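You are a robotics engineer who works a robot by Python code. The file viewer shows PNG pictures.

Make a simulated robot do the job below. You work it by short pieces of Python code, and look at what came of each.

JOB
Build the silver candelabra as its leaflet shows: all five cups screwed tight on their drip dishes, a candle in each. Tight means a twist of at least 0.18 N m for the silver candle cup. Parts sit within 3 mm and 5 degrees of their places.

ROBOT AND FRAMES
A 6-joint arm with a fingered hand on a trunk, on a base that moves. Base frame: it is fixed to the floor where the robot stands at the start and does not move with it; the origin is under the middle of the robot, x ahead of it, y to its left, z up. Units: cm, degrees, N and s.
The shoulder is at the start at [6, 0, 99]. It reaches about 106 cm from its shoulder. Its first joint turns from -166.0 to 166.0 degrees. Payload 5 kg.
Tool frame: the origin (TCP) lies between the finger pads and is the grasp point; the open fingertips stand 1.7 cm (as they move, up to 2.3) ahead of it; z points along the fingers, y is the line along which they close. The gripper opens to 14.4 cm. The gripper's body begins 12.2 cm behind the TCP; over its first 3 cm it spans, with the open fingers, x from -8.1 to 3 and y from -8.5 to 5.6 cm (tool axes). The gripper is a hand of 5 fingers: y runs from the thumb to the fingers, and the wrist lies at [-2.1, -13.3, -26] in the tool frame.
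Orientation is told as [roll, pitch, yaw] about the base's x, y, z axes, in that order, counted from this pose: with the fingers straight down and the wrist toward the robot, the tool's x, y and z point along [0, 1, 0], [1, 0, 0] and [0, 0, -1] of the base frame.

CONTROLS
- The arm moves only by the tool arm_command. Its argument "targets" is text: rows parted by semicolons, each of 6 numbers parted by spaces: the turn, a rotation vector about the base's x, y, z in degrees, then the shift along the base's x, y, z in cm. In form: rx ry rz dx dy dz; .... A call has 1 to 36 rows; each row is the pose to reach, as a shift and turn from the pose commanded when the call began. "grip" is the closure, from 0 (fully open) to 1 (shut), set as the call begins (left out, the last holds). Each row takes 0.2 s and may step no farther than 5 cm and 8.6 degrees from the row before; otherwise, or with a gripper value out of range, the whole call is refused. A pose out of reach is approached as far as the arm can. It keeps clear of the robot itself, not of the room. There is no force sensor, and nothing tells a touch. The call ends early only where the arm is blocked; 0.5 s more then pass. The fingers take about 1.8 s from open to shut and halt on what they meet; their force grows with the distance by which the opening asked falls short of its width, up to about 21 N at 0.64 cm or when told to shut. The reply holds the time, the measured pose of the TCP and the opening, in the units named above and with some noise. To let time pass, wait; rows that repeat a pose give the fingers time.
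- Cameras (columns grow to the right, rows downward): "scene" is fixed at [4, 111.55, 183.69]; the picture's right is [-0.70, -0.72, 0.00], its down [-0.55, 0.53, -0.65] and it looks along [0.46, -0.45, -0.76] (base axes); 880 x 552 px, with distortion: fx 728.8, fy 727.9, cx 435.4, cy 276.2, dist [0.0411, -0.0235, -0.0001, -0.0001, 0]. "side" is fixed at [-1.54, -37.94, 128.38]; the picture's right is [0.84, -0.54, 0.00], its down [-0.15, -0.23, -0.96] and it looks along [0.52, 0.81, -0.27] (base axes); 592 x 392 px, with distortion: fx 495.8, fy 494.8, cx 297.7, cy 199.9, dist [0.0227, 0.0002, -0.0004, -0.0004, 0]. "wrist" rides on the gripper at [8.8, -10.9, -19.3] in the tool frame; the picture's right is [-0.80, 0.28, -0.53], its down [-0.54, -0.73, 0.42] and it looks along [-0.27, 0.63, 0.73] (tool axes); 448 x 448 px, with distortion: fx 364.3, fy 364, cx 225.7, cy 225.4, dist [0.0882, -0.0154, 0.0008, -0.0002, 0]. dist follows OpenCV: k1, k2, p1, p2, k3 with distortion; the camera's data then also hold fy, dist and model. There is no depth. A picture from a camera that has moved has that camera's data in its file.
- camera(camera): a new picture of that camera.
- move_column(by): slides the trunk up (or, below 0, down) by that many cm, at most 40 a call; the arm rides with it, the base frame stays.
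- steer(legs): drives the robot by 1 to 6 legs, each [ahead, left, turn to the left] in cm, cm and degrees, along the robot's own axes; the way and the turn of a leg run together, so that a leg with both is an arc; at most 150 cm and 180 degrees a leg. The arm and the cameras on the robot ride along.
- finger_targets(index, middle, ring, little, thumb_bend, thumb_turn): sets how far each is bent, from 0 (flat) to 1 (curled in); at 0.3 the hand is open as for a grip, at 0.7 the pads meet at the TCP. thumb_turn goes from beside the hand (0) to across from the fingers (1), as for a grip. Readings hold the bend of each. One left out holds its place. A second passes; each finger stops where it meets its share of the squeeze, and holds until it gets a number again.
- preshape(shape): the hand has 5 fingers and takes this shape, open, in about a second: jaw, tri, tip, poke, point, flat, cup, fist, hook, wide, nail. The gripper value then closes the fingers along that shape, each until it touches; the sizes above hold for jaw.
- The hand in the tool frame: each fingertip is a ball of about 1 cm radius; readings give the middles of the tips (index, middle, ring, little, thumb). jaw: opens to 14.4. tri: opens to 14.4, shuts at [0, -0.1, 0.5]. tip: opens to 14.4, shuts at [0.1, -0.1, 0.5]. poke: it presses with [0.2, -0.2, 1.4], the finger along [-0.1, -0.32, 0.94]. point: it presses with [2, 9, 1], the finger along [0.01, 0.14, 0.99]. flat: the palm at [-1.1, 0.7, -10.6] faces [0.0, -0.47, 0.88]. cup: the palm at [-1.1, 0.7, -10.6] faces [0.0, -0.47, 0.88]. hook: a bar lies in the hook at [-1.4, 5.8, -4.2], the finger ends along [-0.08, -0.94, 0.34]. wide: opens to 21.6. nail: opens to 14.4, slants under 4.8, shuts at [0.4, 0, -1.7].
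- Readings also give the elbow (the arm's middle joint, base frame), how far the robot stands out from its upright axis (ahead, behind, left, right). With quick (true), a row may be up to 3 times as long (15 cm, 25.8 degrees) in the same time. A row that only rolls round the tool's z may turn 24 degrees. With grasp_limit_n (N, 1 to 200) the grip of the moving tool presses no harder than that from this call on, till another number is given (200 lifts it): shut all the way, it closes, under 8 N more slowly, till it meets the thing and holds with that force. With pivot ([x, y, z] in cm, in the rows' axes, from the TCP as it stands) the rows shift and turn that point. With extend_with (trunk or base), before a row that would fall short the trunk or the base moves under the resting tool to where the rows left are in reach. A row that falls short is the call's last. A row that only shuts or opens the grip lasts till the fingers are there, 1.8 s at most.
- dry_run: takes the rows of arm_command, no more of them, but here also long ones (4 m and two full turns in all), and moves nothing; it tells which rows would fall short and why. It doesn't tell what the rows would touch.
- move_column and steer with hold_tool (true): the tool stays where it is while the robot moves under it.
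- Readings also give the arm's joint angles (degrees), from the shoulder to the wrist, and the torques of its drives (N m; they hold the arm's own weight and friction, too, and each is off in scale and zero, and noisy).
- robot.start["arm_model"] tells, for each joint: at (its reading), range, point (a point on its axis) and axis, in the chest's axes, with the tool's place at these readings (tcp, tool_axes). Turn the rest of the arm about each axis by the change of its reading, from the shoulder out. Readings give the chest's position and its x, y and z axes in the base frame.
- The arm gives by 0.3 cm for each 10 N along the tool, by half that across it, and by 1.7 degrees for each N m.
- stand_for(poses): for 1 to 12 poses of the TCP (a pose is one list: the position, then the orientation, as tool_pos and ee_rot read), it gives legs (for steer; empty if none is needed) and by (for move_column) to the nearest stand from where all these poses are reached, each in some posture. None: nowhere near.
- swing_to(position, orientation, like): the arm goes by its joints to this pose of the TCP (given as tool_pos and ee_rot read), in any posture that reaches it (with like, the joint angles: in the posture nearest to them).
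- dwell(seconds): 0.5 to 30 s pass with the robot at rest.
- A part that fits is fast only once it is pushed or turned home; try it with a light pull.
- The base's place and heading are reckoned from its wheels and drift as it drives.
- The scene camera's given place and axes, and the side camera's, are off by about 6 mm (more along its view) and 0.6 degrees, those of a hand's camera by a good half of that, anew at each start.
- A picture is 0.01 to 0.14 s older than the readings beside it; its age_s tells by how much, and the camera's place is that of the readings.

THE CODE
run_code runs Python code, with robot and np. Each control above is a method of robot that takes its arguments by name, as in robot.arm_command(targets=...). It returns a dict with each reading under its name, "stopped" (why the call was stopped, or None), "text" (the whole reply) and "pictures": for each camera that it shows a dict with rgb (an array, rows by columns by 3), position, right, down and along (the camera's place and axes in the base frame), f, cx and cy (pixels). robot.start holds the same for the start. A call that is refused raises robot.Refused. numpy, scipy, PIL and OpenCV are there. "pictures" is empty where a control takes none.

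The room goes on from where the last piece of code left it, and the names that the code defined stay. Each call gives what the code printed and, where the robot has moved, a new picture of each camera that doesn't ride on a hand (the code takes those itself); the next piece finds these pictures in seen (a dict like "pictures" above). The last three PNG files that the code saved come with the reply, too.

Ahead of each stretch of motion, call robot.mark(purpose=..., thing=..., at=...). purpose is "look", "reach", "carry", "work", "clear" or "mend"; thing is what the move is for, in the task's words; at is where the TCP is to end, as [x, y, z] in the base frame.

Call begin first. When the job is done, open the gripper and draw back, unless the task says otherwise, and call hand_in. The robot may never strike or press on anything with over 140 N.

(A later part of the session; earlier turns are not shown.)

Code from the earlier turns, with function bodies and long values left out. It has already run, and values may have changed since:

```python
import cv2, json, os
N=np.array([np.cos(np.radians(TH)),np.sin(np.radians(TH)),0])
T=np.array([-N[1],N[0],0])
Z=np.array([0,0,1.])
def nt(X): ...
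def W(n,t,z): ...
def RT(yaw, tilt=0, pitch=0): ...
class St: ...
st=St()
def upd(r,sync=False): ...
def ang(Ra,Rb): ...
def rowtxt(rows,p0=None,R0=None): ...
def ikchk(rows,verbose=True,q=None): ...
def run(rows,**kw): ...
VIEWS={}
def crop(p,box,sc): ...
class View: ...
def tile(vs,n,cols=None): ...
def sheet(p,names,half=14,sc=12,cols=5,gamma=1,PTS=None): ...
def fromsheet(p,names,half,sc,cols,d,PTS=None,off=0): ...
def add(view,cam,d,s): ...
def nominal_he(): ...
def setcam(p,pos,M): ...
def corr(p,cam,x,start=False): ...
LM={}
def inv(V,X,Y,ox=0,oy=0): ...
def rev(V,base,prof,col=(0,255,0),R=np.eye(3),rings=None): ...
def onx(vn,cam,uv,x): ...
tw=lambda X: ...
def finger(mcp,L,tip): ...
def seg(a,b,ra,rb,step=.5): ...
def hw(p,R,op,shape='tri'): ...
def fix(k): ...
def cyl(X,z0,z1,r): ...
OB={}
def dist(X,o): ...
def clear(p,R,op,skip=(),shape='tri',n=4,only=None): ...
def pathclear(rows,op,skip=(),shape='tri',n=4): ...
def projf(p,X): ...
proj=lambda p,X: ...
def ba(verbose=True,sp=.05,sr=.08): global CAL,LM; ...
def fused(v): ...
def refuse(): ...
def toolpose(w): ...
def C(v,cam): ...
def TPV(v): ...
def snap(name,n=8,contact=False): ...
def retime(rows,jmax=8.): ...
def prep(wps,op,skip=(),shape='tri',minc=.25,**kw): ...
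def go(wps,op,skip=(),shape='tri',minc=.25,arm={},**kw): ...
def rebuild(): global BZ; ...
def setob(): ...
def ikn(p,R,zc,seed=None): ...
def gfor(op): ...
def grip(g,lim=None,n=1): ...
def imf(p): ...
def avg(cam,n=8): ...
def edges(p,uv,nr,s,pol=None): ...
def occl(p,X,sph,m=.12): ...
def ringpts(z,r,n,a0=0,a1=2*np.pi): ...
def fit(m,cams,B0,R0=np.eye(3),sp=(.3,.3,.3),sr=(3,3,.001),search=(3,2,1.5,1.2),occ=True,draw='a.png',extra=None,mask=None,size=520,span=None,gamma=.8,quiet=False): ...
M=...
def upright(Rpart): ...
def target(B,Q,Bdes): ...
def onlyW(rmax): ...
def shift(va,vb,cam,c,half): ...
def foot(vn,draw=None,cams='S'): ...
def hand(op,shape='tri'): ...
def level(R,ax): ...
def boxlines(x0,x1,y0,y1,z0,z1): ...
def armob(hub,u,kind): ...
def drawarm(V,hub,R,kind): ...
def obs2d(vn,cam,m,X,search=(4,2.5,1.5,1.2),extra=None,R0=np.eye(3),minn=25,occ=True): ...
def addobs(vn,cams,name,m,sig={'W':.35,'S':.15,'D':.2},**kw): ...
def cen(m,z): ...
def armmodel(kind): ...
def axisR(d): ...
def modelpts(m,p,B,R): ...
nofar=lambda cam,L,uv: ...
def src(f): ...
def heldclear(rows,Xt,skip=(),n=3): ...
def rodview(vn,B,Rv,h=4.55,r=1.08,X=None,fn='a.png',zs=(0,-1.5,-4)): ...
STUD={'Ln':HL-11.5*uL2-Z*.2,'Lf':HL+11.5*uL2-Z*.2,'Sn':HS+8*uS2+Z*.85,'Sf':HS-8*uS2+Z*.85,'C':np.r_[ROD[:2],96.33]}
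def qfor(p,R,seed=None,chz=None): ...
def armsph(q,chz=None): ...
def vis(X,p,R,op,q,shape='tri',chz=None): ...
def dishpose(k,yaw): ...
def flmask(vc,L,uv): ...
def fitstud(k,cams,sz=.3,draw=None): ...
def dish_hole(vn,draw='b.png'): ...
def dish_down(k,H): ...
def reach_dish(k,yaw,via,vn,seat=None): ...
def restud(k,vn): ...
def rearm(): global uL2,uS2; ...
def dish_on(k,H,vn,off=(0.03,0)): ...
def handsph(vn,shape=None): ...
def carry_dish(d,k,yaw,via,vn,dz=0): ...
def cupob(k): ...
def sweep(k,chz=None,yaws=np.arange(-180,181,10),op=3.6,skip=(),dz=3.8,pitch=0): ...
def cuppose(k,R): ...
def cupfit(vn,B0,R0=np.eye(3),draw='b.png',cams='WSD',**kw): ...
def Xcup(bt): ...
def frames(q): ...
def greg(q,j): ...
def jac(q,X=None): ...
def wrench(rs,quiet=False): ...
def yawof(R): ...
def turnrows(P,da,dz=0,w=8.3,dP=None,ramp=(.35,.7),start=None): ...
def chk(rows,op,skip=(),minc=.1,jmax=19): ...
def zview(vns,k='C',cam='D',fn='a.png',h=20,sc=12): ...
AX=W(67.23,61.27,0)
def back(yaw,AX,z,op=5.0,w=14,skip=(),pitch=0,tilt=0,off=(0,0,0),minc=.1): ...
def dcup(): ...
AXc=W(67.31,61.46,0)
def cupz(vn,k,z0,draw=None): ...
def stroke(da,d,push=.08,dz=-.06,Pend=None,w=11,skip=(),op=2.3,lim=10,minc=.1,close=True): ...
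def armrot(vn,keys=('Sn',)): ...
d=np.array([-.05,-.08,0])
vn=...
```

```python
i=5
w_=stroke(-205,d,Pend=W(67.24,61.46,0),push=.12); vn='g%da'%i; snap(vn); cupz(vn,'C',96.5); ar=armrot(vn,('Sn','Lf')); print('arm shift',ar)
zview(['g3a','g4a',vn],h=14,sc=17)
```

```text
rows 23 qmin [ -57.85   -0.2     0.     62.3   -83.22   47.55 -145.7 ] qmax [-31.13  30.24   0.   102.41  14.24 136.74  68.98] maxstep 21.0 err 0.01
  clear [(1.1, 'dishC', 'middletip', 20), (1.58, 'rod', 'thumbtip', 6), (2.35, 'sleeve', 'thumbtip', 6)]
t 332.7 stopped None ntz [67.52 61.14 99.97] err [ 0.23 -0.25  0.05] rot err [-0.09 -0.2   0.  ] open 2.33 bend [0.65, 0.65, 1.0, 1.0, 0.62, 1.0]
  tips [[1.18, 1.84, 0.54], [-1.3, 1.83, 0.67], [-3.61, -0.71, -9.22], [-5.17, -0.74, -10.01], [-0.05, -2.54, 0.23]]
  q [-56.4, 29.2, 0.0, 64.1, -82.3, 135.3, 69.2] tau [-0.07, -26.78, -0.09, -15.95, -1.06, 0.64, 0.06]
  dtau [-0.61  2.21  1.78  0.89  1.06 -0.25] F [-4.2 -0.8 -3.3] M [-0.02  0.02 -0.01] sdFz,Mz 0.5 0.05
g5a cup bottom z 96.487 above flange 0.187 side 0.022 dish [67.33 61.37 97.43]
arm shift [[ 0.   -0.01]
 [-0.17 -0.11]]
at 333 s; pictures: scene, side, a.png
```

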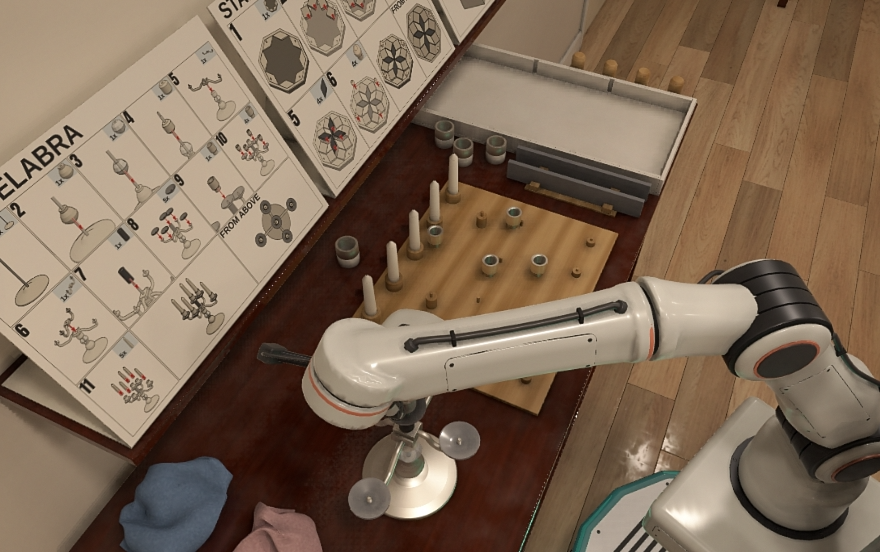

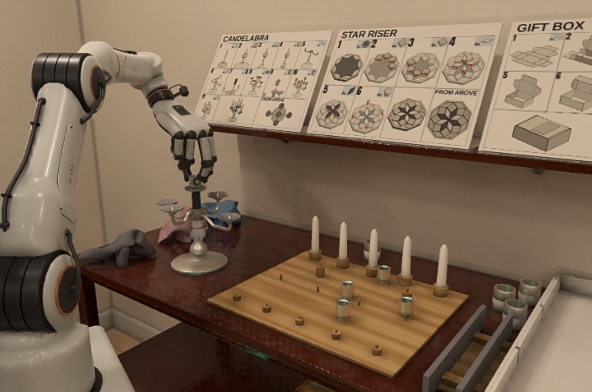

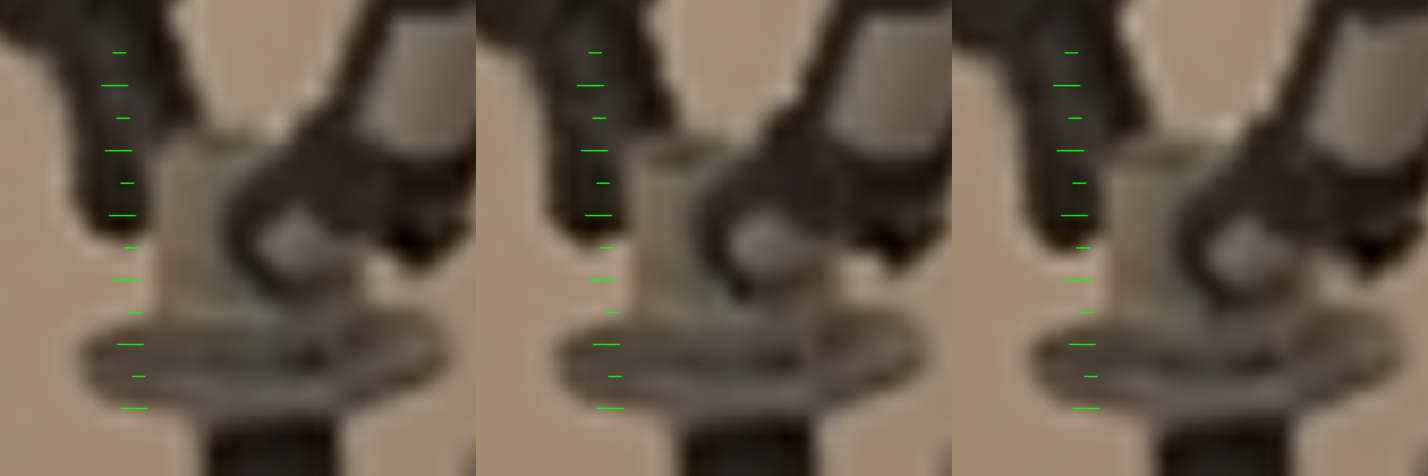

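```python
back(118,AXc,100.05); snap('g5b',n=16); cupz('g5b','C',96.7)
def rimwarp(vn,k,z0,r0=.9,r1=1.7,nth=360):
    Bc,_=fit(M['rim'],[(vn,'W')],np.r_[STUD[k][:2],z0],sp=(.4,.4,.001),sr=(.001,.001,.001),draw=None,quiet=True,search=(5,3,2,1.2))
    p=C(vn,'W'); th=np.radians(np.arange(nth)*360/nth); rr=np.linspace(r0,r1,33)
    X=Bc+Z*3.85+rr[:,None,None]*(np.cos(th)[None,:,None]*N+np.sin(th)[None,:,None]*T)
    zz=np.linspace(3.85,1.3,60); X2=Bc+zz[:,None,None]*Z+1.54*(np.cos(th)[None,:,None]*N+np.sin(th)[None,:,None]*T)
    X=np.concatenate([X,X2]); uv=projf(p,X.reshape(-1,3)).reshape(X.shape[0],nth,2).astype(np.float32)
    return cv2.remap(VIEWS[vn]['W']['rgbf'].astype(np.float32),uv[...,0],uv[...,1],cv2.INTER_CUBIC)
vns=['f8','f11','g0b','g1b','g2b','g3b','g4b','g5b']; zs=[97.05,97.0,96.95,96.9,96.85,96.78,96.73,96.7]
Ws=np.array([rimwarp(v,'C',z) for v,z in zip(vns,zs)]); mu=np.median(Ws,0)
ims=[cv2.resize(np.clip(mu,0,255).astype(np.uint8),None,fx=2.5,fy=2.5)]+[cv2.resize(np.clip(128+(w-mu)*6,0,255).astype(np.uint8),None,fx=2.5,fy=2.5) for w in Ws]
tile(ims,'a.png',2); zview(['g2b','g3b','g4b','g5b'],h=14,sc=17,fn='b.png')
```

```text
rows 19 qmin [ -58.04   -0.29    0.     62.28  -83.53   47.65 -144.92] qmax [-31.14  30.34   0.   102.38  14.13 137.14  69.2 ] maxstep 26.4 err 0.01
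  clear [(1.28, 'dishC', 'indextip', 0), (2.7, 'rod', 'thumbtip', 13), (3.05, 'sleeve', 'indextip', 0)]
t 338.3 stopped None ntz [67.33 61.3  99.99] err [ 0.02 -0.16 -0.06] rot err [ 0.09 -0.18  0.  ] open 5.17 bend [0.56, 0.56, 0.95, 0.96, 0.55, 1.0]
  tips [[1.2, 3.53, 0.64], [-1.25, 3.47, 0.43], [-3.53, -0.99, -7.93], [-5.22, -1.03, -8.8], [-0.13, -3.66, 0.44]]
  q [-31.9, 29.9, 0.0, 62.9, -5.2, 120.0, -145.5] tau [-0.22, -28.34, -0.03, -17.56, 2.31, 1.98, 0.29]
g5b cup bottom z 96.683 above flange 0.383 side -0.024 dish [67.28 61.16 97.43]
at 338 s; pictures: scene, side, a.png, b.png
```

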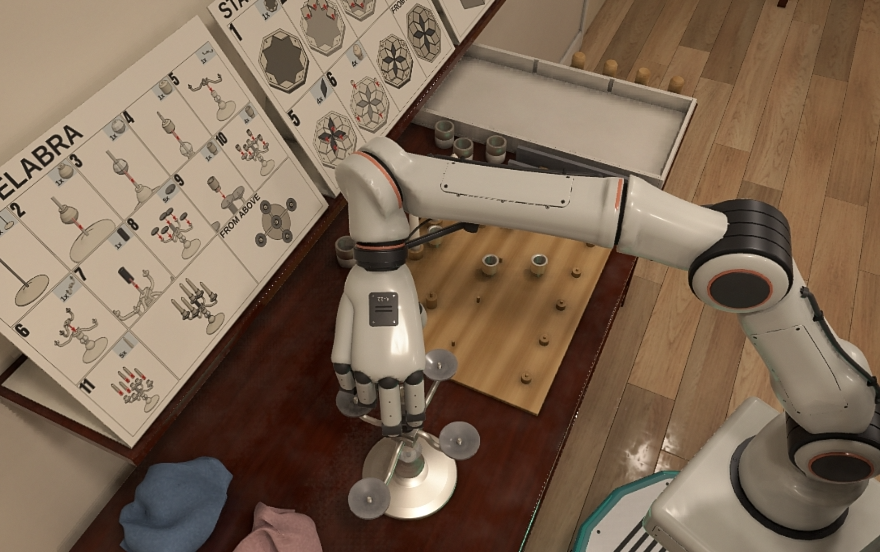

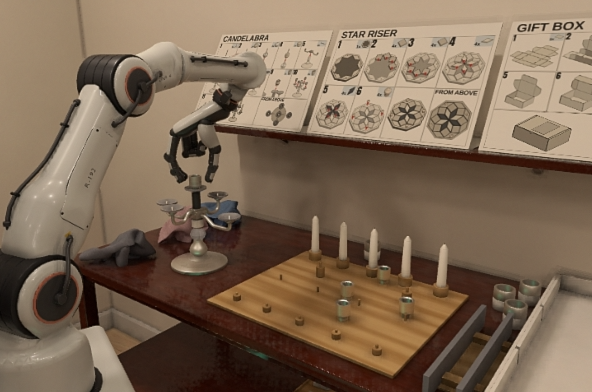

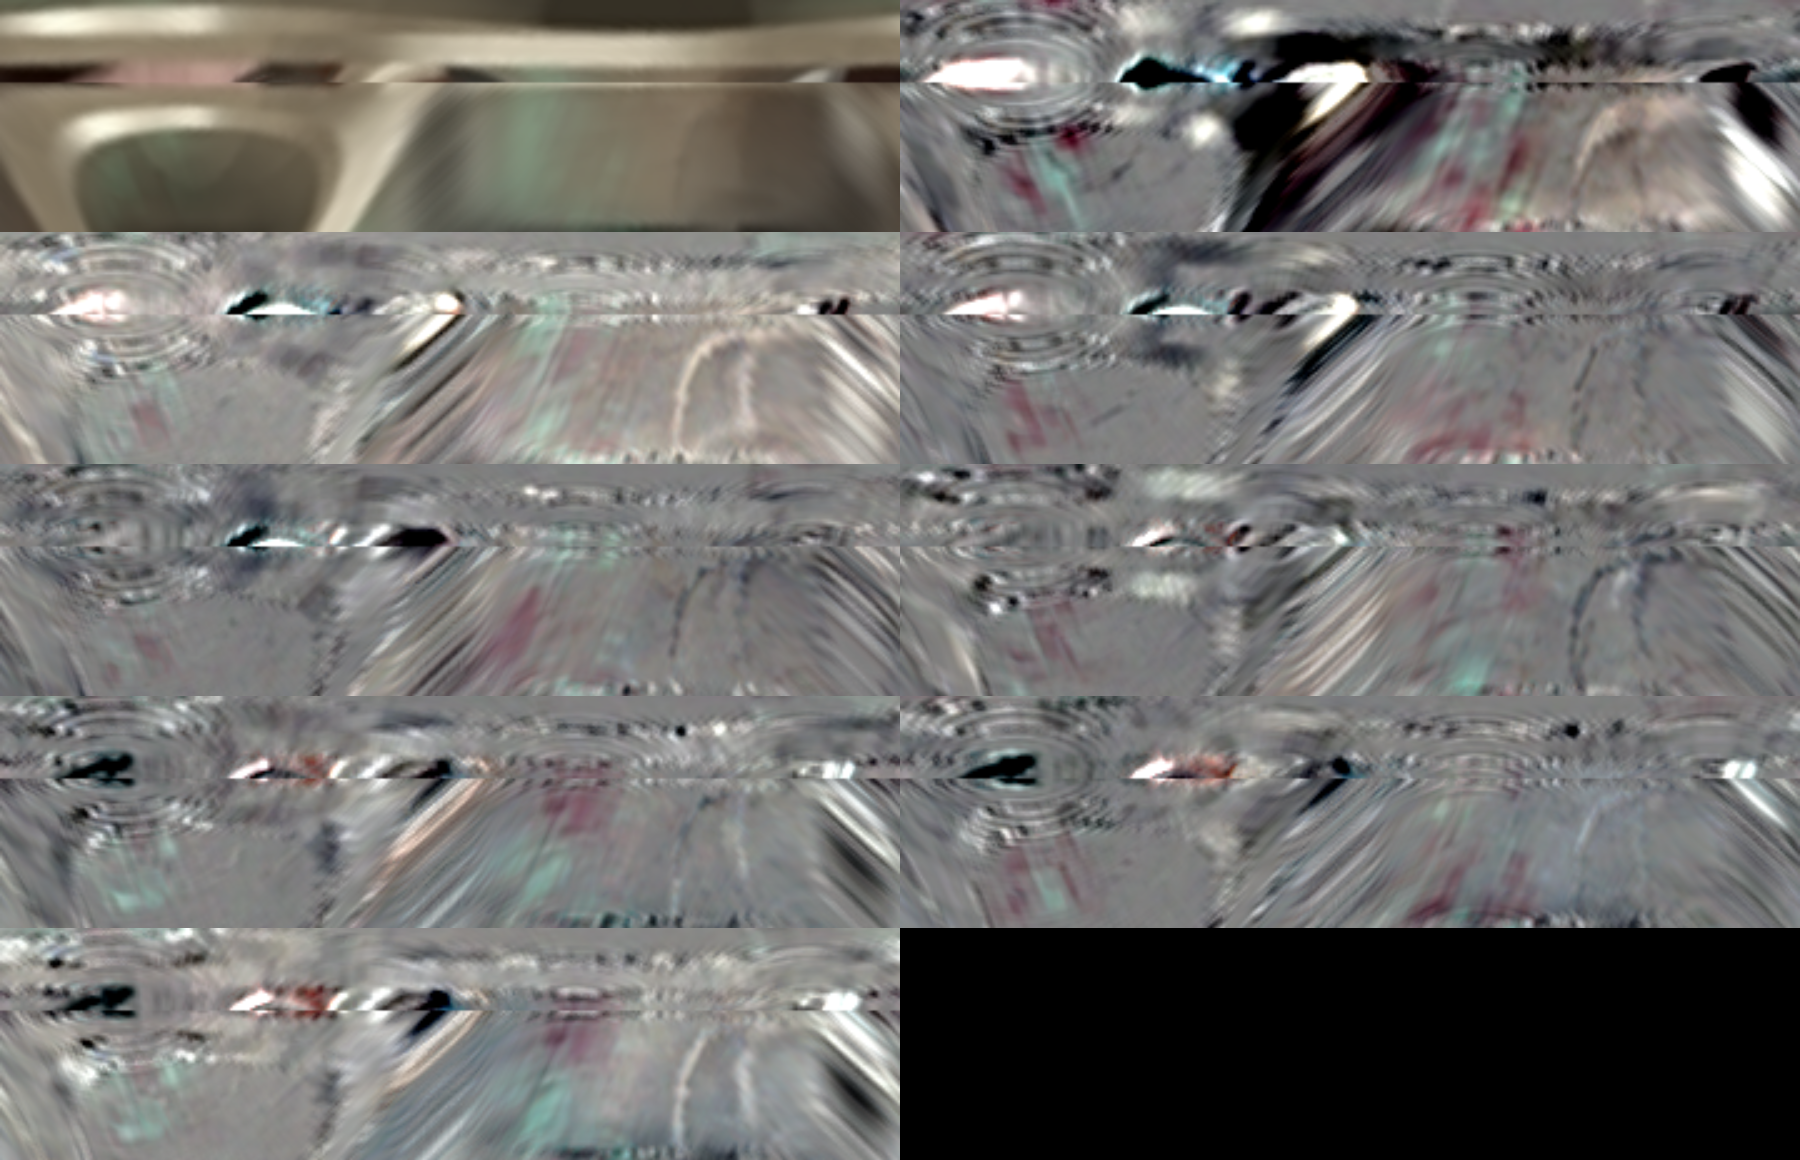

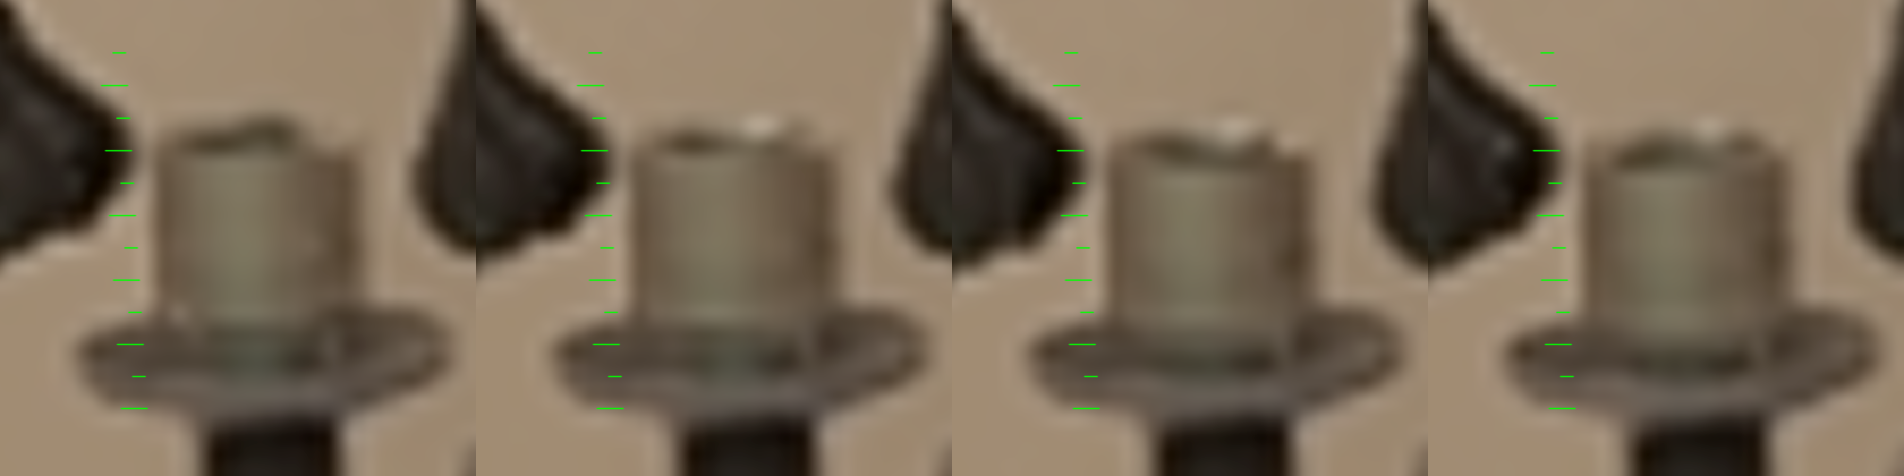

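```python
i=6
w_=stroke(-205,d,Pend=W(67.27,61.46,0),push=.12); vn='g%da'%i; snap(vn); cupz(vn,'C',96.5); ar=armrot(vn,('Sn','Lf')); print('arm shift',ar)
zview(['g4a','g5a',vn],h=14,sc=17)
```

```text
rows 23 qmin [ -57.83   -0.17    0.     62.38  -83.15   47.47 -145.5 ] qmax [-31.13  30.28   0.   102.45  14.28 136.65  69.04] maxstep 21.1 err 0.01
  clear [(1.05, 'dishC', 'middletip', 20), (1.53, 'rod', 'thumbtip', 8), (2.3, 'sleeve', 'thumbtip', 7)]
t 344.3 stopped None ntz [67.51 61.28 99.83] err [ 0.18 -0.1  -0.04] rot err [-0.18 -0.41  0.2 ] open 2.03 bend [0.65, 0.64, 1.0, 1.0, 0.63, 1.0]
  tips [[1.33, 1.68, 0.59], [-1.2, 1.97, 0.63], [-3.65, -0.64, -9.27], [-5.27, -0.68, -9.98], [-0.06, -2.37, 0.41]]
  q [-56.4, 29.3, 0.0, 63.9, -82.4, 135.1, 69.4] tau [0.34, -26.79, -0.08, -15.44, -1.14, 0.67, 0.28]
  dtau [-0.2   2.26  2.3   0.82  1.1  -0.03] F [-3.5 -1.  -4. ] M [-0.02 -0.01 -0.23] sdFz,Mz 0.5 0.05
g6a cup bottom z 96.459 above flange 0.159 side 0.042 dish [67.28 61.38 97.43]
arm shift [[ 0.    0.02]
 [-0.12 -0.1 ]]
at 344 s; pictures: scene, side, a.png
```

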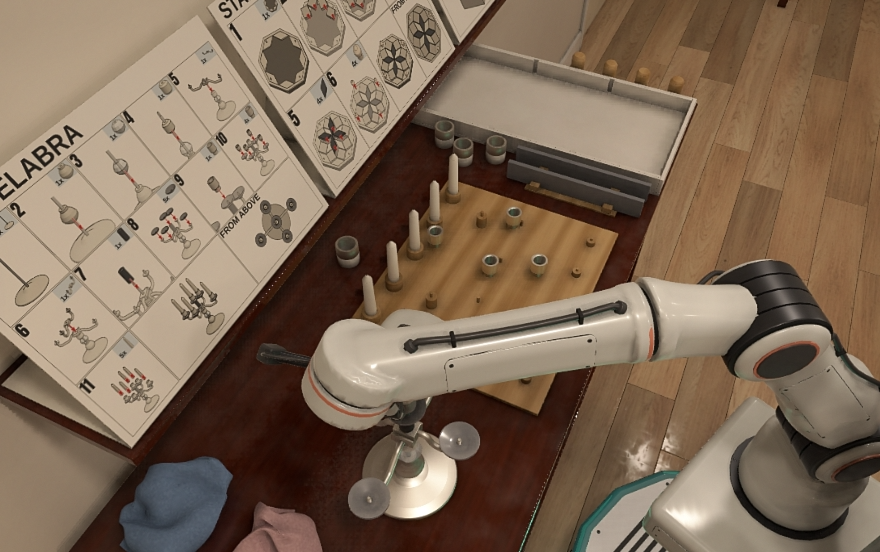

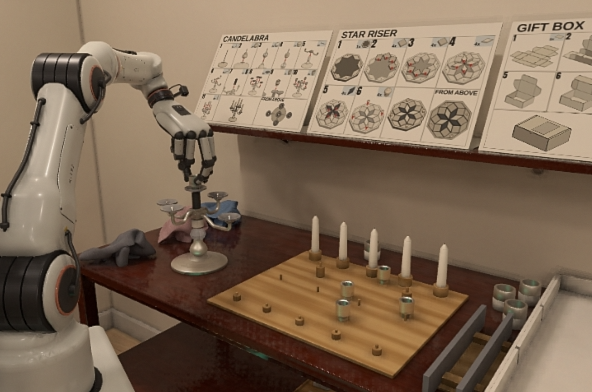

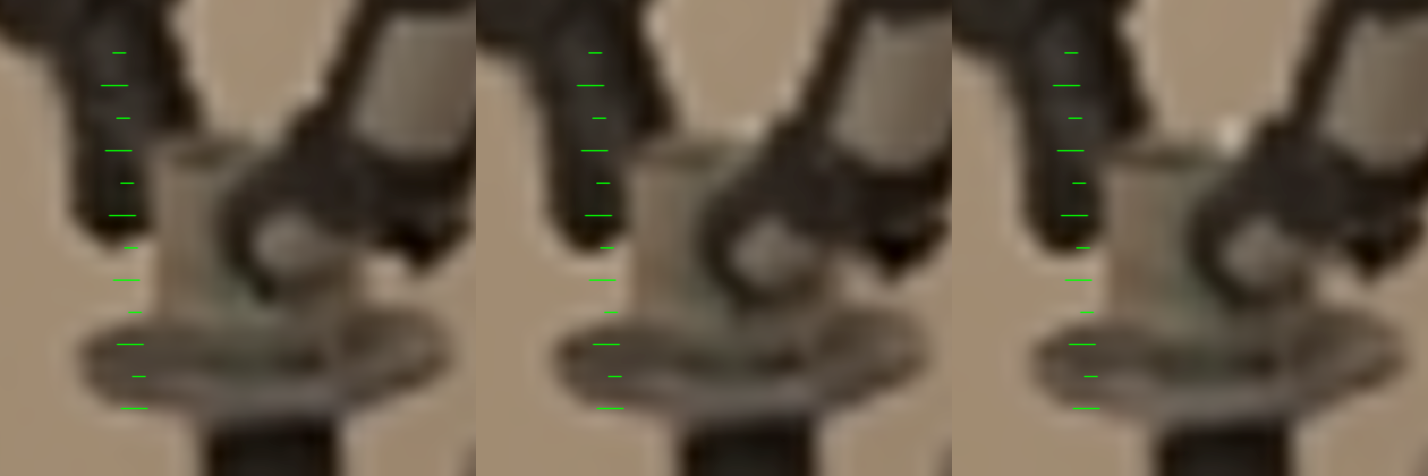

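```python
robot.mark(purpose='work',thing='silver candle cup',at=[float(x) for x in st.pc-Z*.12])
P=st.pc+st.Rc@d; s0=(st.pc-Z*.12+N*.05,st.Rc)
rows=[(st.pc,st.Rc),s0]+turnrows(P+N*.05,-11,0,w=3,start=s0,ramp=(.6,)); chk(rows,2.2)
run(rows,grip=1.0,grasp_limit_n=200); w_=wrench([st.r]); snap('g7a'); print(armrot('g7a',('Sn','Lf'))); cupz('g7a','C',96.5)
```

```text
rows 7 qmin [-56.59  29.3    0.    55.22 -91.89 135.1   64.19] qmax [-55.41  35.19   0.    63.9  -82.4  151.73  69.4 ] maxstep 3.9 err 0.0
  clear [(0.93, 'dishC', 'middletip', 1), (1.65, 'rod', 'middletip', 1), (2.23, 'sleeve', 'middletip', 1)]
t 346.0 stopped None ntz [67.52 61.28 99.8 ] err [ 0.16 -0.1   0.05] rot err [-0.11 -0.09  0.5 ] open 2.02 bend [0.66, 0.65, 1.0, 1.0, 0.63, 1.0]
  tips [[1.33, 1.68, 0.59], [-1.26, 1.99, 0.59], [-3.53, -0.64, -9.31], [-5.16, -0.66, -10.01], [-0.06, -2.37, 0.41]]
  q [-55.3, 34.3, 0.0, 56.3, -90.9, 150.1, 65.0] tau [0.29, -28.66, -0.02, -15.33, -0.94, 0.3, 0.37]
  dtau [-0.26  2.09  2.33  0.75  0.85  0.06] F [-2.5 -0.5 -4.4] M [-0.02 -0.03 -0.25] sdFz,Mz 0.5 0.05
[[-0.01  0.03]
 [-0.1  -0.1 ]]
g7a cup bottom z 96.462 above flange 0.162 side 0.032 dish [67.31 61.42 97.43]
at 346 s; pictures: scene, side
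```

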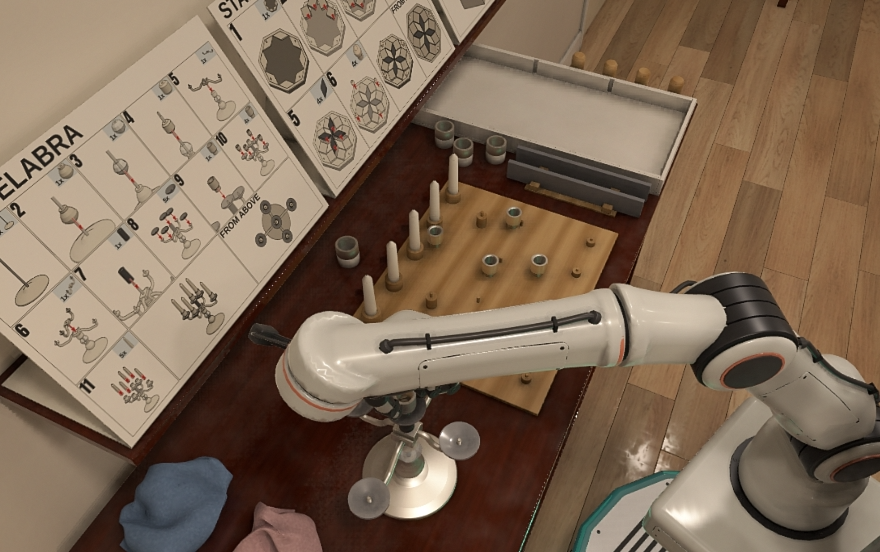

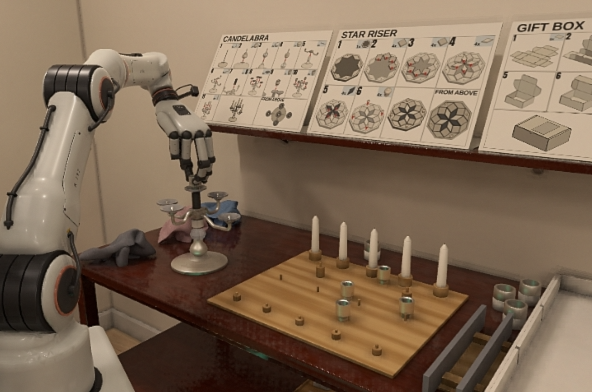

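```python
rs=[st.r]
for i in range(3):
    rs.append(upd(robot.dwell(seconds=.5))); wrench([st.r]); print(st.r['ee_rot'],st.r['opening'])
wrench(rs)
print(np.round(jac(np.array(st.r['joint angles'])),2))
print(st.r['text'])
```

```text
dtau [-0.17  2.76  2.16  0.62  0.89  0.04] F [-2.8 -1.  -4.6] M [-0.05 -0.02 -0.24] sdFz,Mz 0.5 0.05
[0.0, -0.1, -77.7] 2.02
  dtau [-0.43  2.63  2.51  0.65  0.92  0.09] F [-2.7 -0.8 -4.8] M [-0.07 -0.05 -0.28] sdFz,Mz 0.5 0.05
[0.0, -0.1, -77.8] 2.01
  dtau [-0.39  2.78  2.34  0.68  0.92  0.04] F [-2.8 -0.8 -4.8] M [-0.06 -0.03 -0.24] sdFz,Mz 0.5 0.05
[0.0, -0.1, -77.8] 2.01
  dtau [-0.31  2.57  2.34  0.67  0.89  0.06] F [-3.  -0.7 -4.7] M [-0.12 -0.07 -0.24] sdFz,Mz 0.3 0.041
[[ 0.4  -0.42 -0.   -0.    0.   -1.  ]
 [ 0.03  0.04 -0.57 -0.82  0.57  0.  ]
 [-0.13 -0.18 -0.34 -0.82  0.57  0.  ]
 [-0.21  0.15 -0.11  0.57  0.82 -0.01]
 [-0.21  0.03 -0.06  0.29  0.4  -0.87]
 [ 0.05 -0.01  0.01  0.13 -0.59 -0.8 ]]
time: 347.5
tool_pos: [42.91, 80.44, 99.81]
ee_rot: [0.0, -0.1, -77.8]
opening: 2.01
shape: tri
bend: [0.66, 0.65, 1.0, 1.0, 0.63, 1.0]
fingertips: [[1.21, 1.67, 0.63], [-1.26, 1.99, 0.59], [-3.53, -0.64, -9.31], [-5.16, -0.66, -10.01], [-0.06, -2.37, 0.41]]
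joint angles: [-55.2, 34.3, 0.0, 56.3, -90.9, 150.1, 65.0]
joint torques: [0.16, -27.97, -0.16, -15.32, -1.01, 0.37, 0.35]
elbow: [14.47, 59.14, 122.64]
trunk travel left (down, up): [-36.4, 22.6]
robot x, y, heading: [-4.88, 40.39, -0.1]
stands out: [55.3, 31.9, 58.8, 31.9]
chest position: [-4.93, 40.2, 95.4]
chest axes: [[1.0, -0.0026, -0.0008], [0.0026, 1.0, -0.0018], [0.0008, 0.0018, 1.0]]
at 348 s; pictures: scene, side
```

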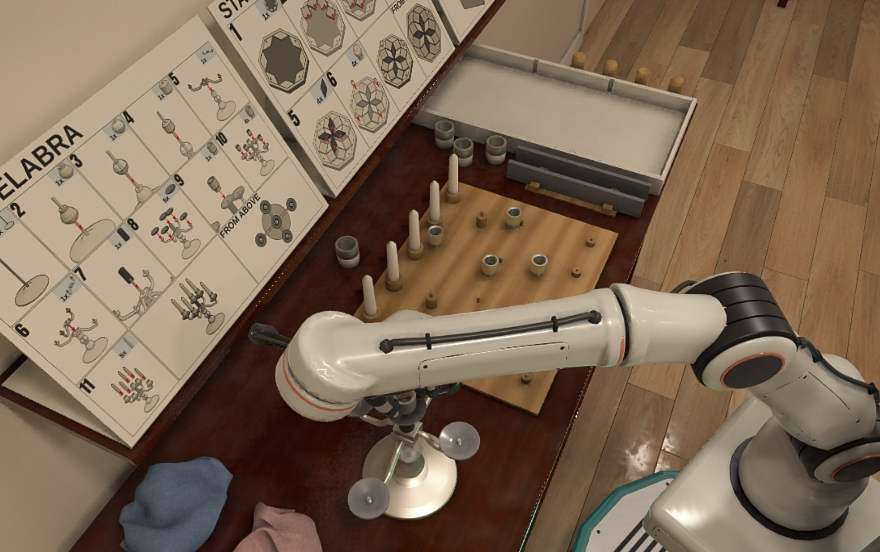

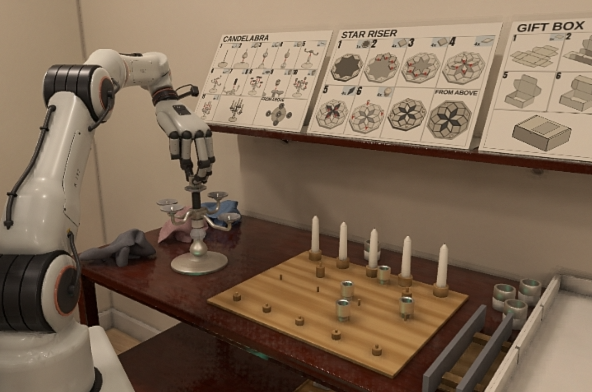

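```python
AXc2=W(67.27,61.40,0)
back(35,AXc2,100.0); snap('g7b'); tp,R=TPV('g7b'); w0=wrench([st.r])
B,Rv=cupfit('g7b',np.r_[AX[:2],96.55]); print(R.T@(B-tp))
w_=stroke(-22,np.array([0,-.08,0]),push=.2,dz=-.02,w=4,lim=200); snap('g8a'); print(armrot('g8a',('Sn','Lf')))
```

```text
rows 14 qmin [-57.88  -0.39   0.    54.98 -92.61  47.56 -36.45] qmax [-38.76  35.15   0.   102.55   0.85 152.52  68.65] maxstep 24.5 err 0.01
  clear [(1.18, 'dishC', 'indextip', 0), (2.74, 'rod', 'indextip', 0), (2.98, 'sleeve', 'indextip', 0)]
t 350.8 stopped None ntz [67.18 61.17 99.96] err [-0.09 -0.23 -0.04] rot err [-0.05 -0.28  0.1 ] open 5.02 bend [0.56, 0.56, 0.95, 0.96, 0.56, 1.0]
  tips [[1.19, 3.51, 0.61], [-1.28, 3.55, 0.6], [-3.47, -1.0, -7.89], [-5.12, -1.25, -8.82], [-0.02, -3.66, 0.42]]
  q [-38.2, 0.5, 0.0, 101.7, 1.8, 49.8, -37.7] tau [1.04, -20.08, -0.15, -20.21, 0.82, -1.27, 0.33]
  dtau [ 0.44 -0.03  0.15  0.07 -0.06  0.02] F [ 0.3 -0.  -0.1] M [ 0.04  0.01 -0.01] sdFz,Mz 0.5 0.057
fit ntz [67.27 61.26 96.54] axis(n,t deg) [-0.11  0.07] yaw -0.0 sd [0.02 0.02 0.02 0.33 0.35 0.  ] bias [ 0.43  0.13 -0.04] npts [228, 107, 30]
[-0.03  0.06  3.49]
rows 10 qmin [-45.2   -0.43   0.   100.91 -24.04  47.27 -37.7 ] qmax [-38.2    1.14   0.   102.9    1.8   50.03   5.67] maxstep 7.3 err 0.0
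  clear [(0.96, 'dishC', 'middletip', 7), (1.58, 'rod', 'thumbtip', 1), (2.24, 'sleeve', 'thumbtip', 6)]
t 354.5 stopped None ntz [67.28 61.23 99.94] err [-0.   -0.14  0.16] rot err [ 0.31 -0.03  0.7 ] open 2.03 bend [0.65, 0.65, 1.0, 1.0, 0.63, 1.0]
  tips [[1.37, 1.77, 0.61], [-1.35, 1.89, 0.59], [-3.59, -0.63, -9.29], [-5.28, -0.78, -10.0], [-0.34, -2.26, 0.27]]
  q [-44.3, -1.0, 0.0, 103.4, -21.9, 48.1, 3.3] tau [3.0, -18.9, -0.09, -18.73, -0.95, -1.05, 0.3]
  dtau [ 2.43  0.59  1.7  -0.61  0.61 -0.01] F [-0.8 -4.  -1.5] M [ 0.03  0.01 -0.26] sdFz,Mz 0.5 0.057
[[-0.01  0.05]
 [-0.08 -0.1 ]]
at 354 s; pictures: scene, side, b.png
```

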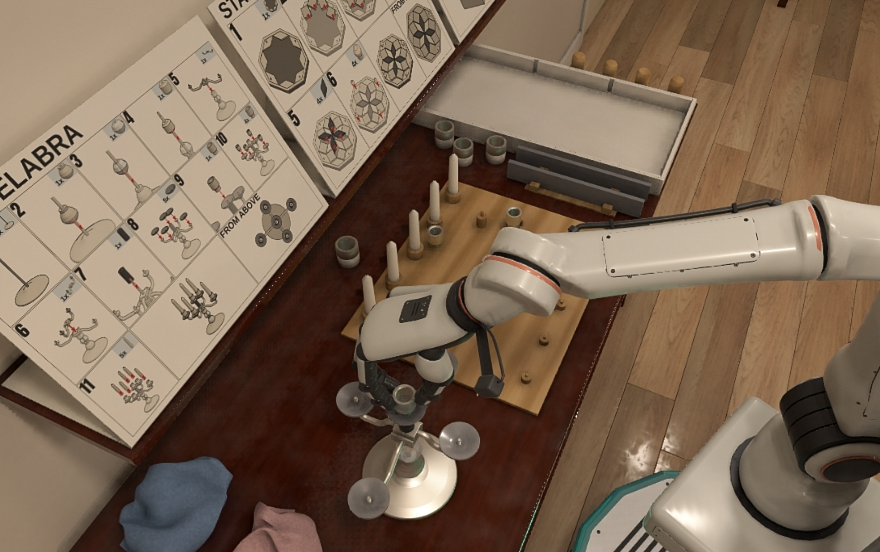

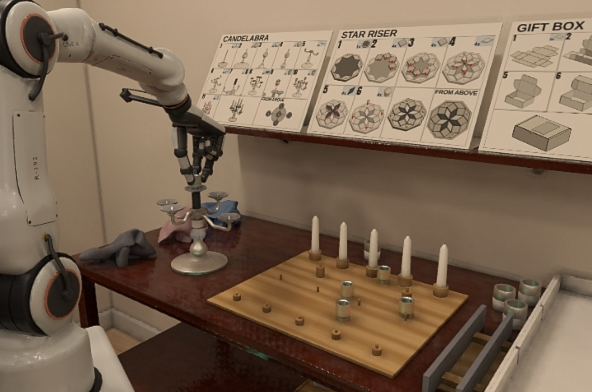

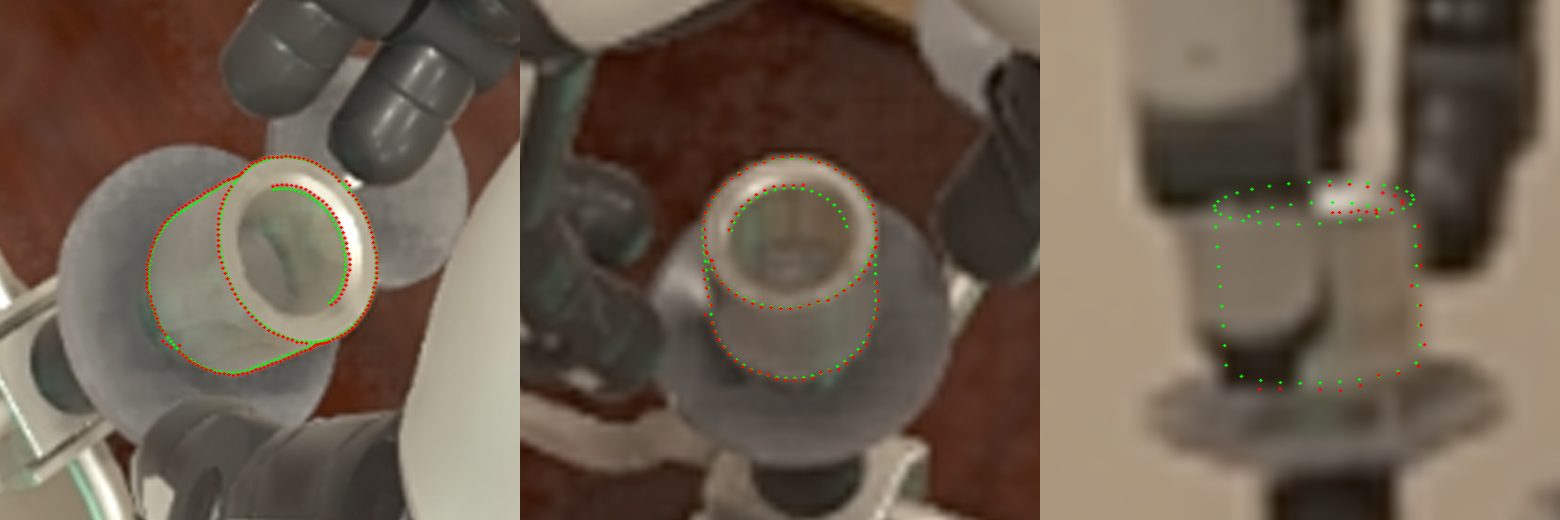

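```python
STUD['C']=W(67.23,61.25,96.25)
OB['dishC']=[cyl(STUD['C'],96.95,97.4,2.82),cyl(STUD['C'],96.25,96.95,1.9)]
def cupob(k,z=.3): z=STUD[k][2]+z; return [cyl(STUD[k],z+1.2,z+3.85,1.55),cyl(STUD[k],z,z+1.2,1.1)]
OB['cC']=cupob('C')
GC=np.array([0,-.1,.5])
def cl_sweep(k,pitch,tilt,hc,op,yaws):
    out=[]
    for y in yaws:
        R=RT(y,tilt,pitch); p=STUD[k]+Z*(.3+hc)-R@GC
        out.append(clear(p,R,op,skip=('c'+k,),n=1)[0])
    return out
yaws=np.arange(-120,131,10)
for k,opts in(('Sn',[(0,0,3.2),(10,0,3),(15,0,2.9),(15,-8,2.9),(20,0,2.8),(20,-8,2.8)]),('Sf',[(0,0,2.95),(0,0,3.2),(-6,0,3),(-10,0,3)])):
    for pt,tl,hc in opts:
        for op in(2.2,4.2):
            o=cl_sweep(k,pt,tl,hc,op,yaws); i=int(np.argmin([x[0] for x in o]))
            print(k,pt,tl,hc,op,' '.join('%.1f'%x[0] for x in o),yaws[i],o[i][1:])
```

```text
Sn 0 0 3.2 2.2 1.5 1.5 1.5 1.5 1.5 1.5 1.5 1.5 0.9 0.4 0.1 -0.1 -0.0 -0.8 -1.0 -0.7 -0.2 0.3 0.3 0.6 1.1 1.3 1.5 1.5 1.5 1.5 20 ('cC', 'middle')
Sn 0 0 3.2 4.2 1.5 1.5 1.5 1.5 1.5 1.5 1.5 1.4 0.6 -0.1 -0.6 -0.8 -0.7 -1.2 -1.4 -1.1 -0.5 0.3 0.3 0.6 1.1 1.3 1.5 1.5 1.5 1.5 20 ('cC', 'middle')
Sn 10 0 3 2.2 0.9 0.9 0.9 0.9 0.9 0.9 0.9 0.9 0.9 0.7 0.5 0.5 0.5 -0.0 -0.2 -0.2 0.1 0.7 0.9 0.9 0.9 0.9 0.9 0.9 0.9 0.9 20 ('dishC', 'middle')
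Sn 10 0 3 4.2 0.8 0.8 0.8 0.8 0.8 0.8 0.8 0.8 0.8 0.2 -0.2 -0.3 -0.3 -0.7 -0.8 -0.8 -0.3 0.5 0.8 0.8 0.8 0.8 0.8 0.8 0.8 0.8 20 ('dishC', 'middle')
Sn 15 0 2.9 2.2 0.6 0.6 0.6 0.6 0.6 0.6 0.6 0.6 0.6 0.6 0.6 0.6 0.6 0.2 -0.1 -0.0 0.2 0.6 0.6 0.6 0.6 0.6 0.6 0.6 0.6 0.6 20 ('dishC', 'middle')
Sn 15 0 2.9 4.2 0.4 0.4 0.4 0.4 0.4 0.4 0.4 0.4 0.4 0.4 0.1 0.1 0.0 -0.4 -0.4 -0.4 -0.1 0.4 0.4 0.4 0.4 0.4 0.4 0.4 0.4 0.4 20 ('dishC', 'middle')
Sn 15 -8 2.9 2.2 0.6 0.6 0.6 0.6 0.6 0.6 0.6 0.6 0.6 0.6 0.5 0.6 0.6 0.2 0.1 0.2 0.5 0.6 0.6 0.6 0.6 0.6 0.6 0.6 0.6 0.6 20 ('dishC', 'middle')
Sn 15 -8 2.9 4.2 0.4 0.4 0.4 0.4 0.4 0.4 0.4 0.4 0.4 0.1 -0.1 -0.1 0.0 -0.2 -0.2 -0.1 0.3 0.4 0.4 0.4 0.4 0.4 0.4 0.4 0.4 0.4 20 ('dishC', 'middle')
Sn 20 0 2.8 2.2 0.3 0.3 0.3 0.3 0.3 0.3 0.3 0.3 0.3 0.3 0.3 0.3 0.3 0.3 0.2 0.2 0.3 0.3 0.3 0.3 0.3 0.3 0.3 0.3 0.3 0.3 30 ('dishC', 'middle')
Sn 20 0 2.8 4.2 0.0 0.0 0.0 0.0 0.0 0.0 0.0 0.0 0.0 0.0 0.0 0.0 0.0 0.0 -0.1 -0.0 0.0 0.0 0.0 0.0 0.0 0.0 0.0 0.0 0.0 0.0 20 ('dishC', 'middletip')
Sn 20 -8 2.8 2.2 0.3 0.3 0.3 0.3 0.3 0.3 0.3 0.3 0.3 0.3 0.3 0.3 0.3 0.3 0.3 0.3 0.3 0.3 0.3 0.3 0.3 0.3 0.3 0.3 0.3 0.3 -120 ('dishSn', 'thumbtip')
Sn 20 -8 2.8 4.2 0.0 0.0 0.0 0.0 0.0 0.0 0.0 0.0 0.0 0.0 0.0 0.0 0.0 0.0 0.0 0.0 0.0 0.0 0.0 0.0 0.0 0.0 0.0 0.0 0.0 0.0 -120 ('dishSn', 'thumbtip')
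Sf 0 0 2.95 2.2 0.1 0.5 0.9 1.1 1.2 1.2 1.2 1.2 1.2 1.2 0.8 0.5 0.4 0.5 0.7 1.1 1.2 1.2 1.2 1.2 1.2 1.2 1.2 1.2 1.2 1.2 -120 ('cC', 'ring')
Sf 0 0 2.95 4.2 0.1 0.5 0.9 1.1 1.3 1.3 1.3 1.3 1.3 1.0 0.4 0.0 -0.1 -0.1 0.2 0.7 1.3 1.3 1.3 1.3 1.3 1.3 1.3 1.3 1.3 1.3 0 ('dishC', 'thumbtip')
Sf 0 0 3.2 2.2 0.3 0.6 1.1 1.4 1.5 1.5 1.5 1.5 1.5 1.4 1.0 0.7 0.5 0.5 0.8 1.2 1.5 1.5 1.5 1.5 1.5 1.5 1.5 1.5 1.5 1.4 -120 ('cC', 'ring')
Sf 0 0 3.2 4.2 0.3 0.6 1.1 1.4 1.5 1.5 1.5 1.5 1.5 1.1 0.5 0.2 -0.0 0.1 0.3 0.8 1.4 1.5 1.5 1.5 1.5 1.5 1.5 1.5 1.5 1.3 0 ('cC', 'thumb')
Sf -6 0 3 2.2 -0.2 0.4 0.7 1.1 1.1 1.1 1.1 1.1 1.1 1.1 1.1 1.0 0.9 0.9 1.1 1.1 1.1 1.1 1.1 1.1 1.1 1.1 1.1 1.1 1.1 1.1 -120 ('cC', 'ring')
Sf -6 0 3 4.2 -0.2 0.4 0.7 1.0 1.0 1.0 1.0 1.0 1.0 1.0 0.8 0.4 0.3 0.3 0.6 1.0 1.0 1.0 1.0 1.0 1.0 1.0 1.0 1.0 1.0 1.0 -120 ('cC', 'ring')
Sf -10 0 3 2.2 -0.4 0.4 0.6 0.9 0.9 0.9 0.9 0.9 0.9 0.9 0.9 0.9 0.9 0.9 0.9 0.9 0.9 0.9 0.9 0.9 0.9 0.9 0.9 0.9 0.9 0.9 -120 ('cC', 'ring')
Sf -10 0 3 4.2 -0.4 0.4 0.6 0.8 0.8 0.8 0.8 0.8 0.8 0.8 0.8 0.7 0.5 0.6 0.8 0.8 0.8 0.8 0.8 0.8 0.8 0.8 0.8 0.8 0.8 0.8 -120 ('cC', 'ring')
at 354 s; pictures: none, as the robot has not moved
```

```python
OB['ped']=[cyl(W(79.09,30.05,0),76.9,80.9,1.15),cyl(W(79.29,6.88,0),76.9,80.9,1.15)]+[cyl(LM[k],76.9,78.9,1.0) for k in('d1','d2','d3','d4','d5')]
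STUD['Lf']=W(66.76,72.66,90.45)
for k in('Ln','Lf','Sn','Sf'): OB['dish'+k]=[cyl(STUD[k],STUD[k][2]+.7,STUD[k][2]+1.15,2.82),cyl(STUD[k],STUD[k][2],STUD[k][2]+.7,1.9)]
for k,chz in(('Ln',95.5),('Lf',95.5),('Sf',95.5),('Sn',100),('Sn',105),('Sn',110)):
    s_=sweep(k,chz,yaws=np.arange(-260,181,10),op=4.6,dz=3.85); ys=list(s_)
    print(k,chz,min(ys),max(ys),'tight',[(int(y),v[2][0],v[2][1]) for y,v in s_.items() if v[2][0]<.8])
    for y in ys[:6:2]+ys[-4::2]: print('    ',y,s_[y][0],s_[y][1],s_[y][3])
for k in 'BCDE':
    print(k,[(y,clear(cuppose(k,RT(y)),RT(y),4.4,skip=('cup'+k,'board','table'),n=1)[0]) for y in(0,20,40,60,80)])
```

```text
Ln 95.5 -130 120 tight [(100, 0.69, 'dishC'), (110, 0.62, 'dishC')]
     -130 [-42.  35.  63. -82. 152.  85.] 10 11.0
     -110 [-44.  29.  73. -75. 132.  85.] 9 14.5
     -90 [-47.  21.  83. -70. 114.  82.] 9 17.8
     90 [ -19.   18.   88.   10.   93. -128.] 10 13.7
     110 [ -20.   26.   77.   -2.  111. -149.] 11 10.8
Lf 95.5 -90 140 tight [(-80, 0.59, 'dishC'), (-70, 0.52, 'dishC')]
     -90 [-64.  48.  42. -93. 153.  63.] 17 18.8
     -70 [-66.  37.  60. -76. 123.  72.] 11 21.8
     -50 [-66.  28.  74. -69. 102.  71.] 10 24.1
     110 [ -42.   32.   67.    8.   97. -124.] 11 11.7
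     130 [ -43.   42.   52.   -5.  120. -147.] 12 9.1
Sf 95.5 -90 120 tight [(-20, 0.31, 'dishC'), (-10, -0.08, 'dishC'), (0, -0.26, 'dishC'), (10, -0.19, 'dishC'), (20, 0.1, 'dishC'), (30, 0.61, 'dishC')]
     -90 [-52.  48.  39. -91. 145.  57.] 17 11.4
     -70 [-53.  36.  59. -75. 116.  65.] 11 14.1
     -50 [-53.  26.  73. -66.  94.  62.] 10 16.4
     90 [ -30.   33.   63.    9.   95. -114.] 11 7.6
     110 [ -30.   44.   46.   -3.  118. -137.] 13 5.2
Sn 100 -190 140 tight [(-190, -0.0, 'dishC'), (-180, -0.19, 'dishC'), (-170, -0.16, 'dishC'), (-160, 0.11, 'dishC'), (-150, 0.6, 'dishC'), (-40, 0.61, 'dishC'), (-30, -0.14, 'dishC'), (-20, -0.67, 'dishC'), (-10, -0.89, 'dishC'), (0, -0.74, 'dishC'), (10, -1.32, 'cC'), (20, -1.48, 'cC'), (30, -1.14, 'dishC'), (40, -0.55, 'dishC'), (50, 0.3, 'cC'), (60, 0.22, 'cC'), (70, 0.51, 'cC')]
     -190 [-42.  32.  72. -34. 139. 160.] 12 14.0
     -170 [-46.  34.  68. -52. 150. 135.] 11 14.6
     -150 [-50.  34.  69. -65. 153. 115.] 6 16.5
     110 [ -33.   15.   96.   10.   93. -136.] 10 19.5
     130 [ -35.   21.   87.   -2.  109. -156.] 10 16.7
Sn 105 -190 140 tight [(-190, -0.0, 'dishC'), (-180, -0.19, 'dishC'), (-170, -0.16, 'dishC'), (-160, 0.11, 'dishC'), (-150, 0.6, 'dishC'), (-40, 0.61, 'dishC'), (-30, -0.14, 'dishC'), (-20, -0.67, 'dishC'), (-10, -0.89, 'dishC'), (0, -0.74, 'dishC'), (10, -1.32, 'cC'), (20, -1.48, 'cC'), (30, -1.14, 'dishC'), (40, -0.55, 'dishC'), (50, 0.3, 'cC'), (60, 0.22, 'cC'), (70, 0.51, 'cC')]
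     -190 [-42.  33.  76. -27. 129. 165.] 10 14.0
     -170 [-46.  35.  73. -42. 137. 144.] 9 14.6
     -150 [-50.  35.  73. -54. 140. 126.] 7 16.5
     110 [ -33.   17.  100.   13.   87. -137.] 9 19.5
     130 [ -35.   24.   91.    1.  102. -156.] 9 16.7
Sn 110 -190 140 tight [(-190, -0.0, 'dishC'), (-180, -0.19, 'dishC'), (-170, -0.16, 'dishC'), (-160, 0.11, 'dishC'), (-150, 0.6, 'dishC'), (-40, 0.61, 'dishC'), (-30, -0.14, 'dishC'), (-20, -0.67, 'dishC'), (-10, -0.89, 'dishC'), (0, -0.74, 'dishC'), (10, -1.32, 'cC'), (20, -1.48, 'cC'), (30, -1.14, 'dishC'), (40, -0.55, 'dishC'), (50, 0.3, 'cC'), (60, 0.22, 'cC'), (70, 0.51, 'cC')]
     -190 [-42.  36.  79. -22. 120. 168.] 9 14.0
     -170 [-46.  38.  76. -36. 127. 149.] 8 14.6
     -150 [-50.  38.  76. -47. 129. 134.] 6 16.5
     110 [ -33.   21.  103.   17.   80. -139.] 8 19.5
     130 [ -35.   27.   94.    5.   95. -156.] 8 16.7
B [(0, (3.17, 'cupC', 'thumb')), (20, (2.35, 'cupC', 'thumb')), (40, (1.99, 'peg3', 'thumbtip')), (60, (1.27, 'peg3', 'thumbtip')), (80, (1.01, 'peg3', 'thumbtip'))]
C [(0, (1.83, 'cupB', 'index')), (20, (1.55, 'cupB', 'index')), (40, (0.77, 'cupB', 'middle')), (60, (1.5, 'cupB', 'middle')), (80, (3.28, 'cupB', 'middle'))]
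D [(0, (-0.49, 'ped', 'index')), (20, (-0.57, 'ped', 'index')), (40, (-1.21, 'ped', 'middle')), (60, (0.05, 'ped', 'middle')), (80, (1.79, 'ped', 'middletip'))]
E [(0, (-1.77, 'k4', 'ring')), (20, (-1.1, 'k4', 'little')), (40, (-1.46, 'k4', 'little')), (60, (-1.14, 'k3', 'index')), (80, (-2.98, 'shelf', 'wrist'))]
at 354 s; pictures: none, as the robot has not moved
```

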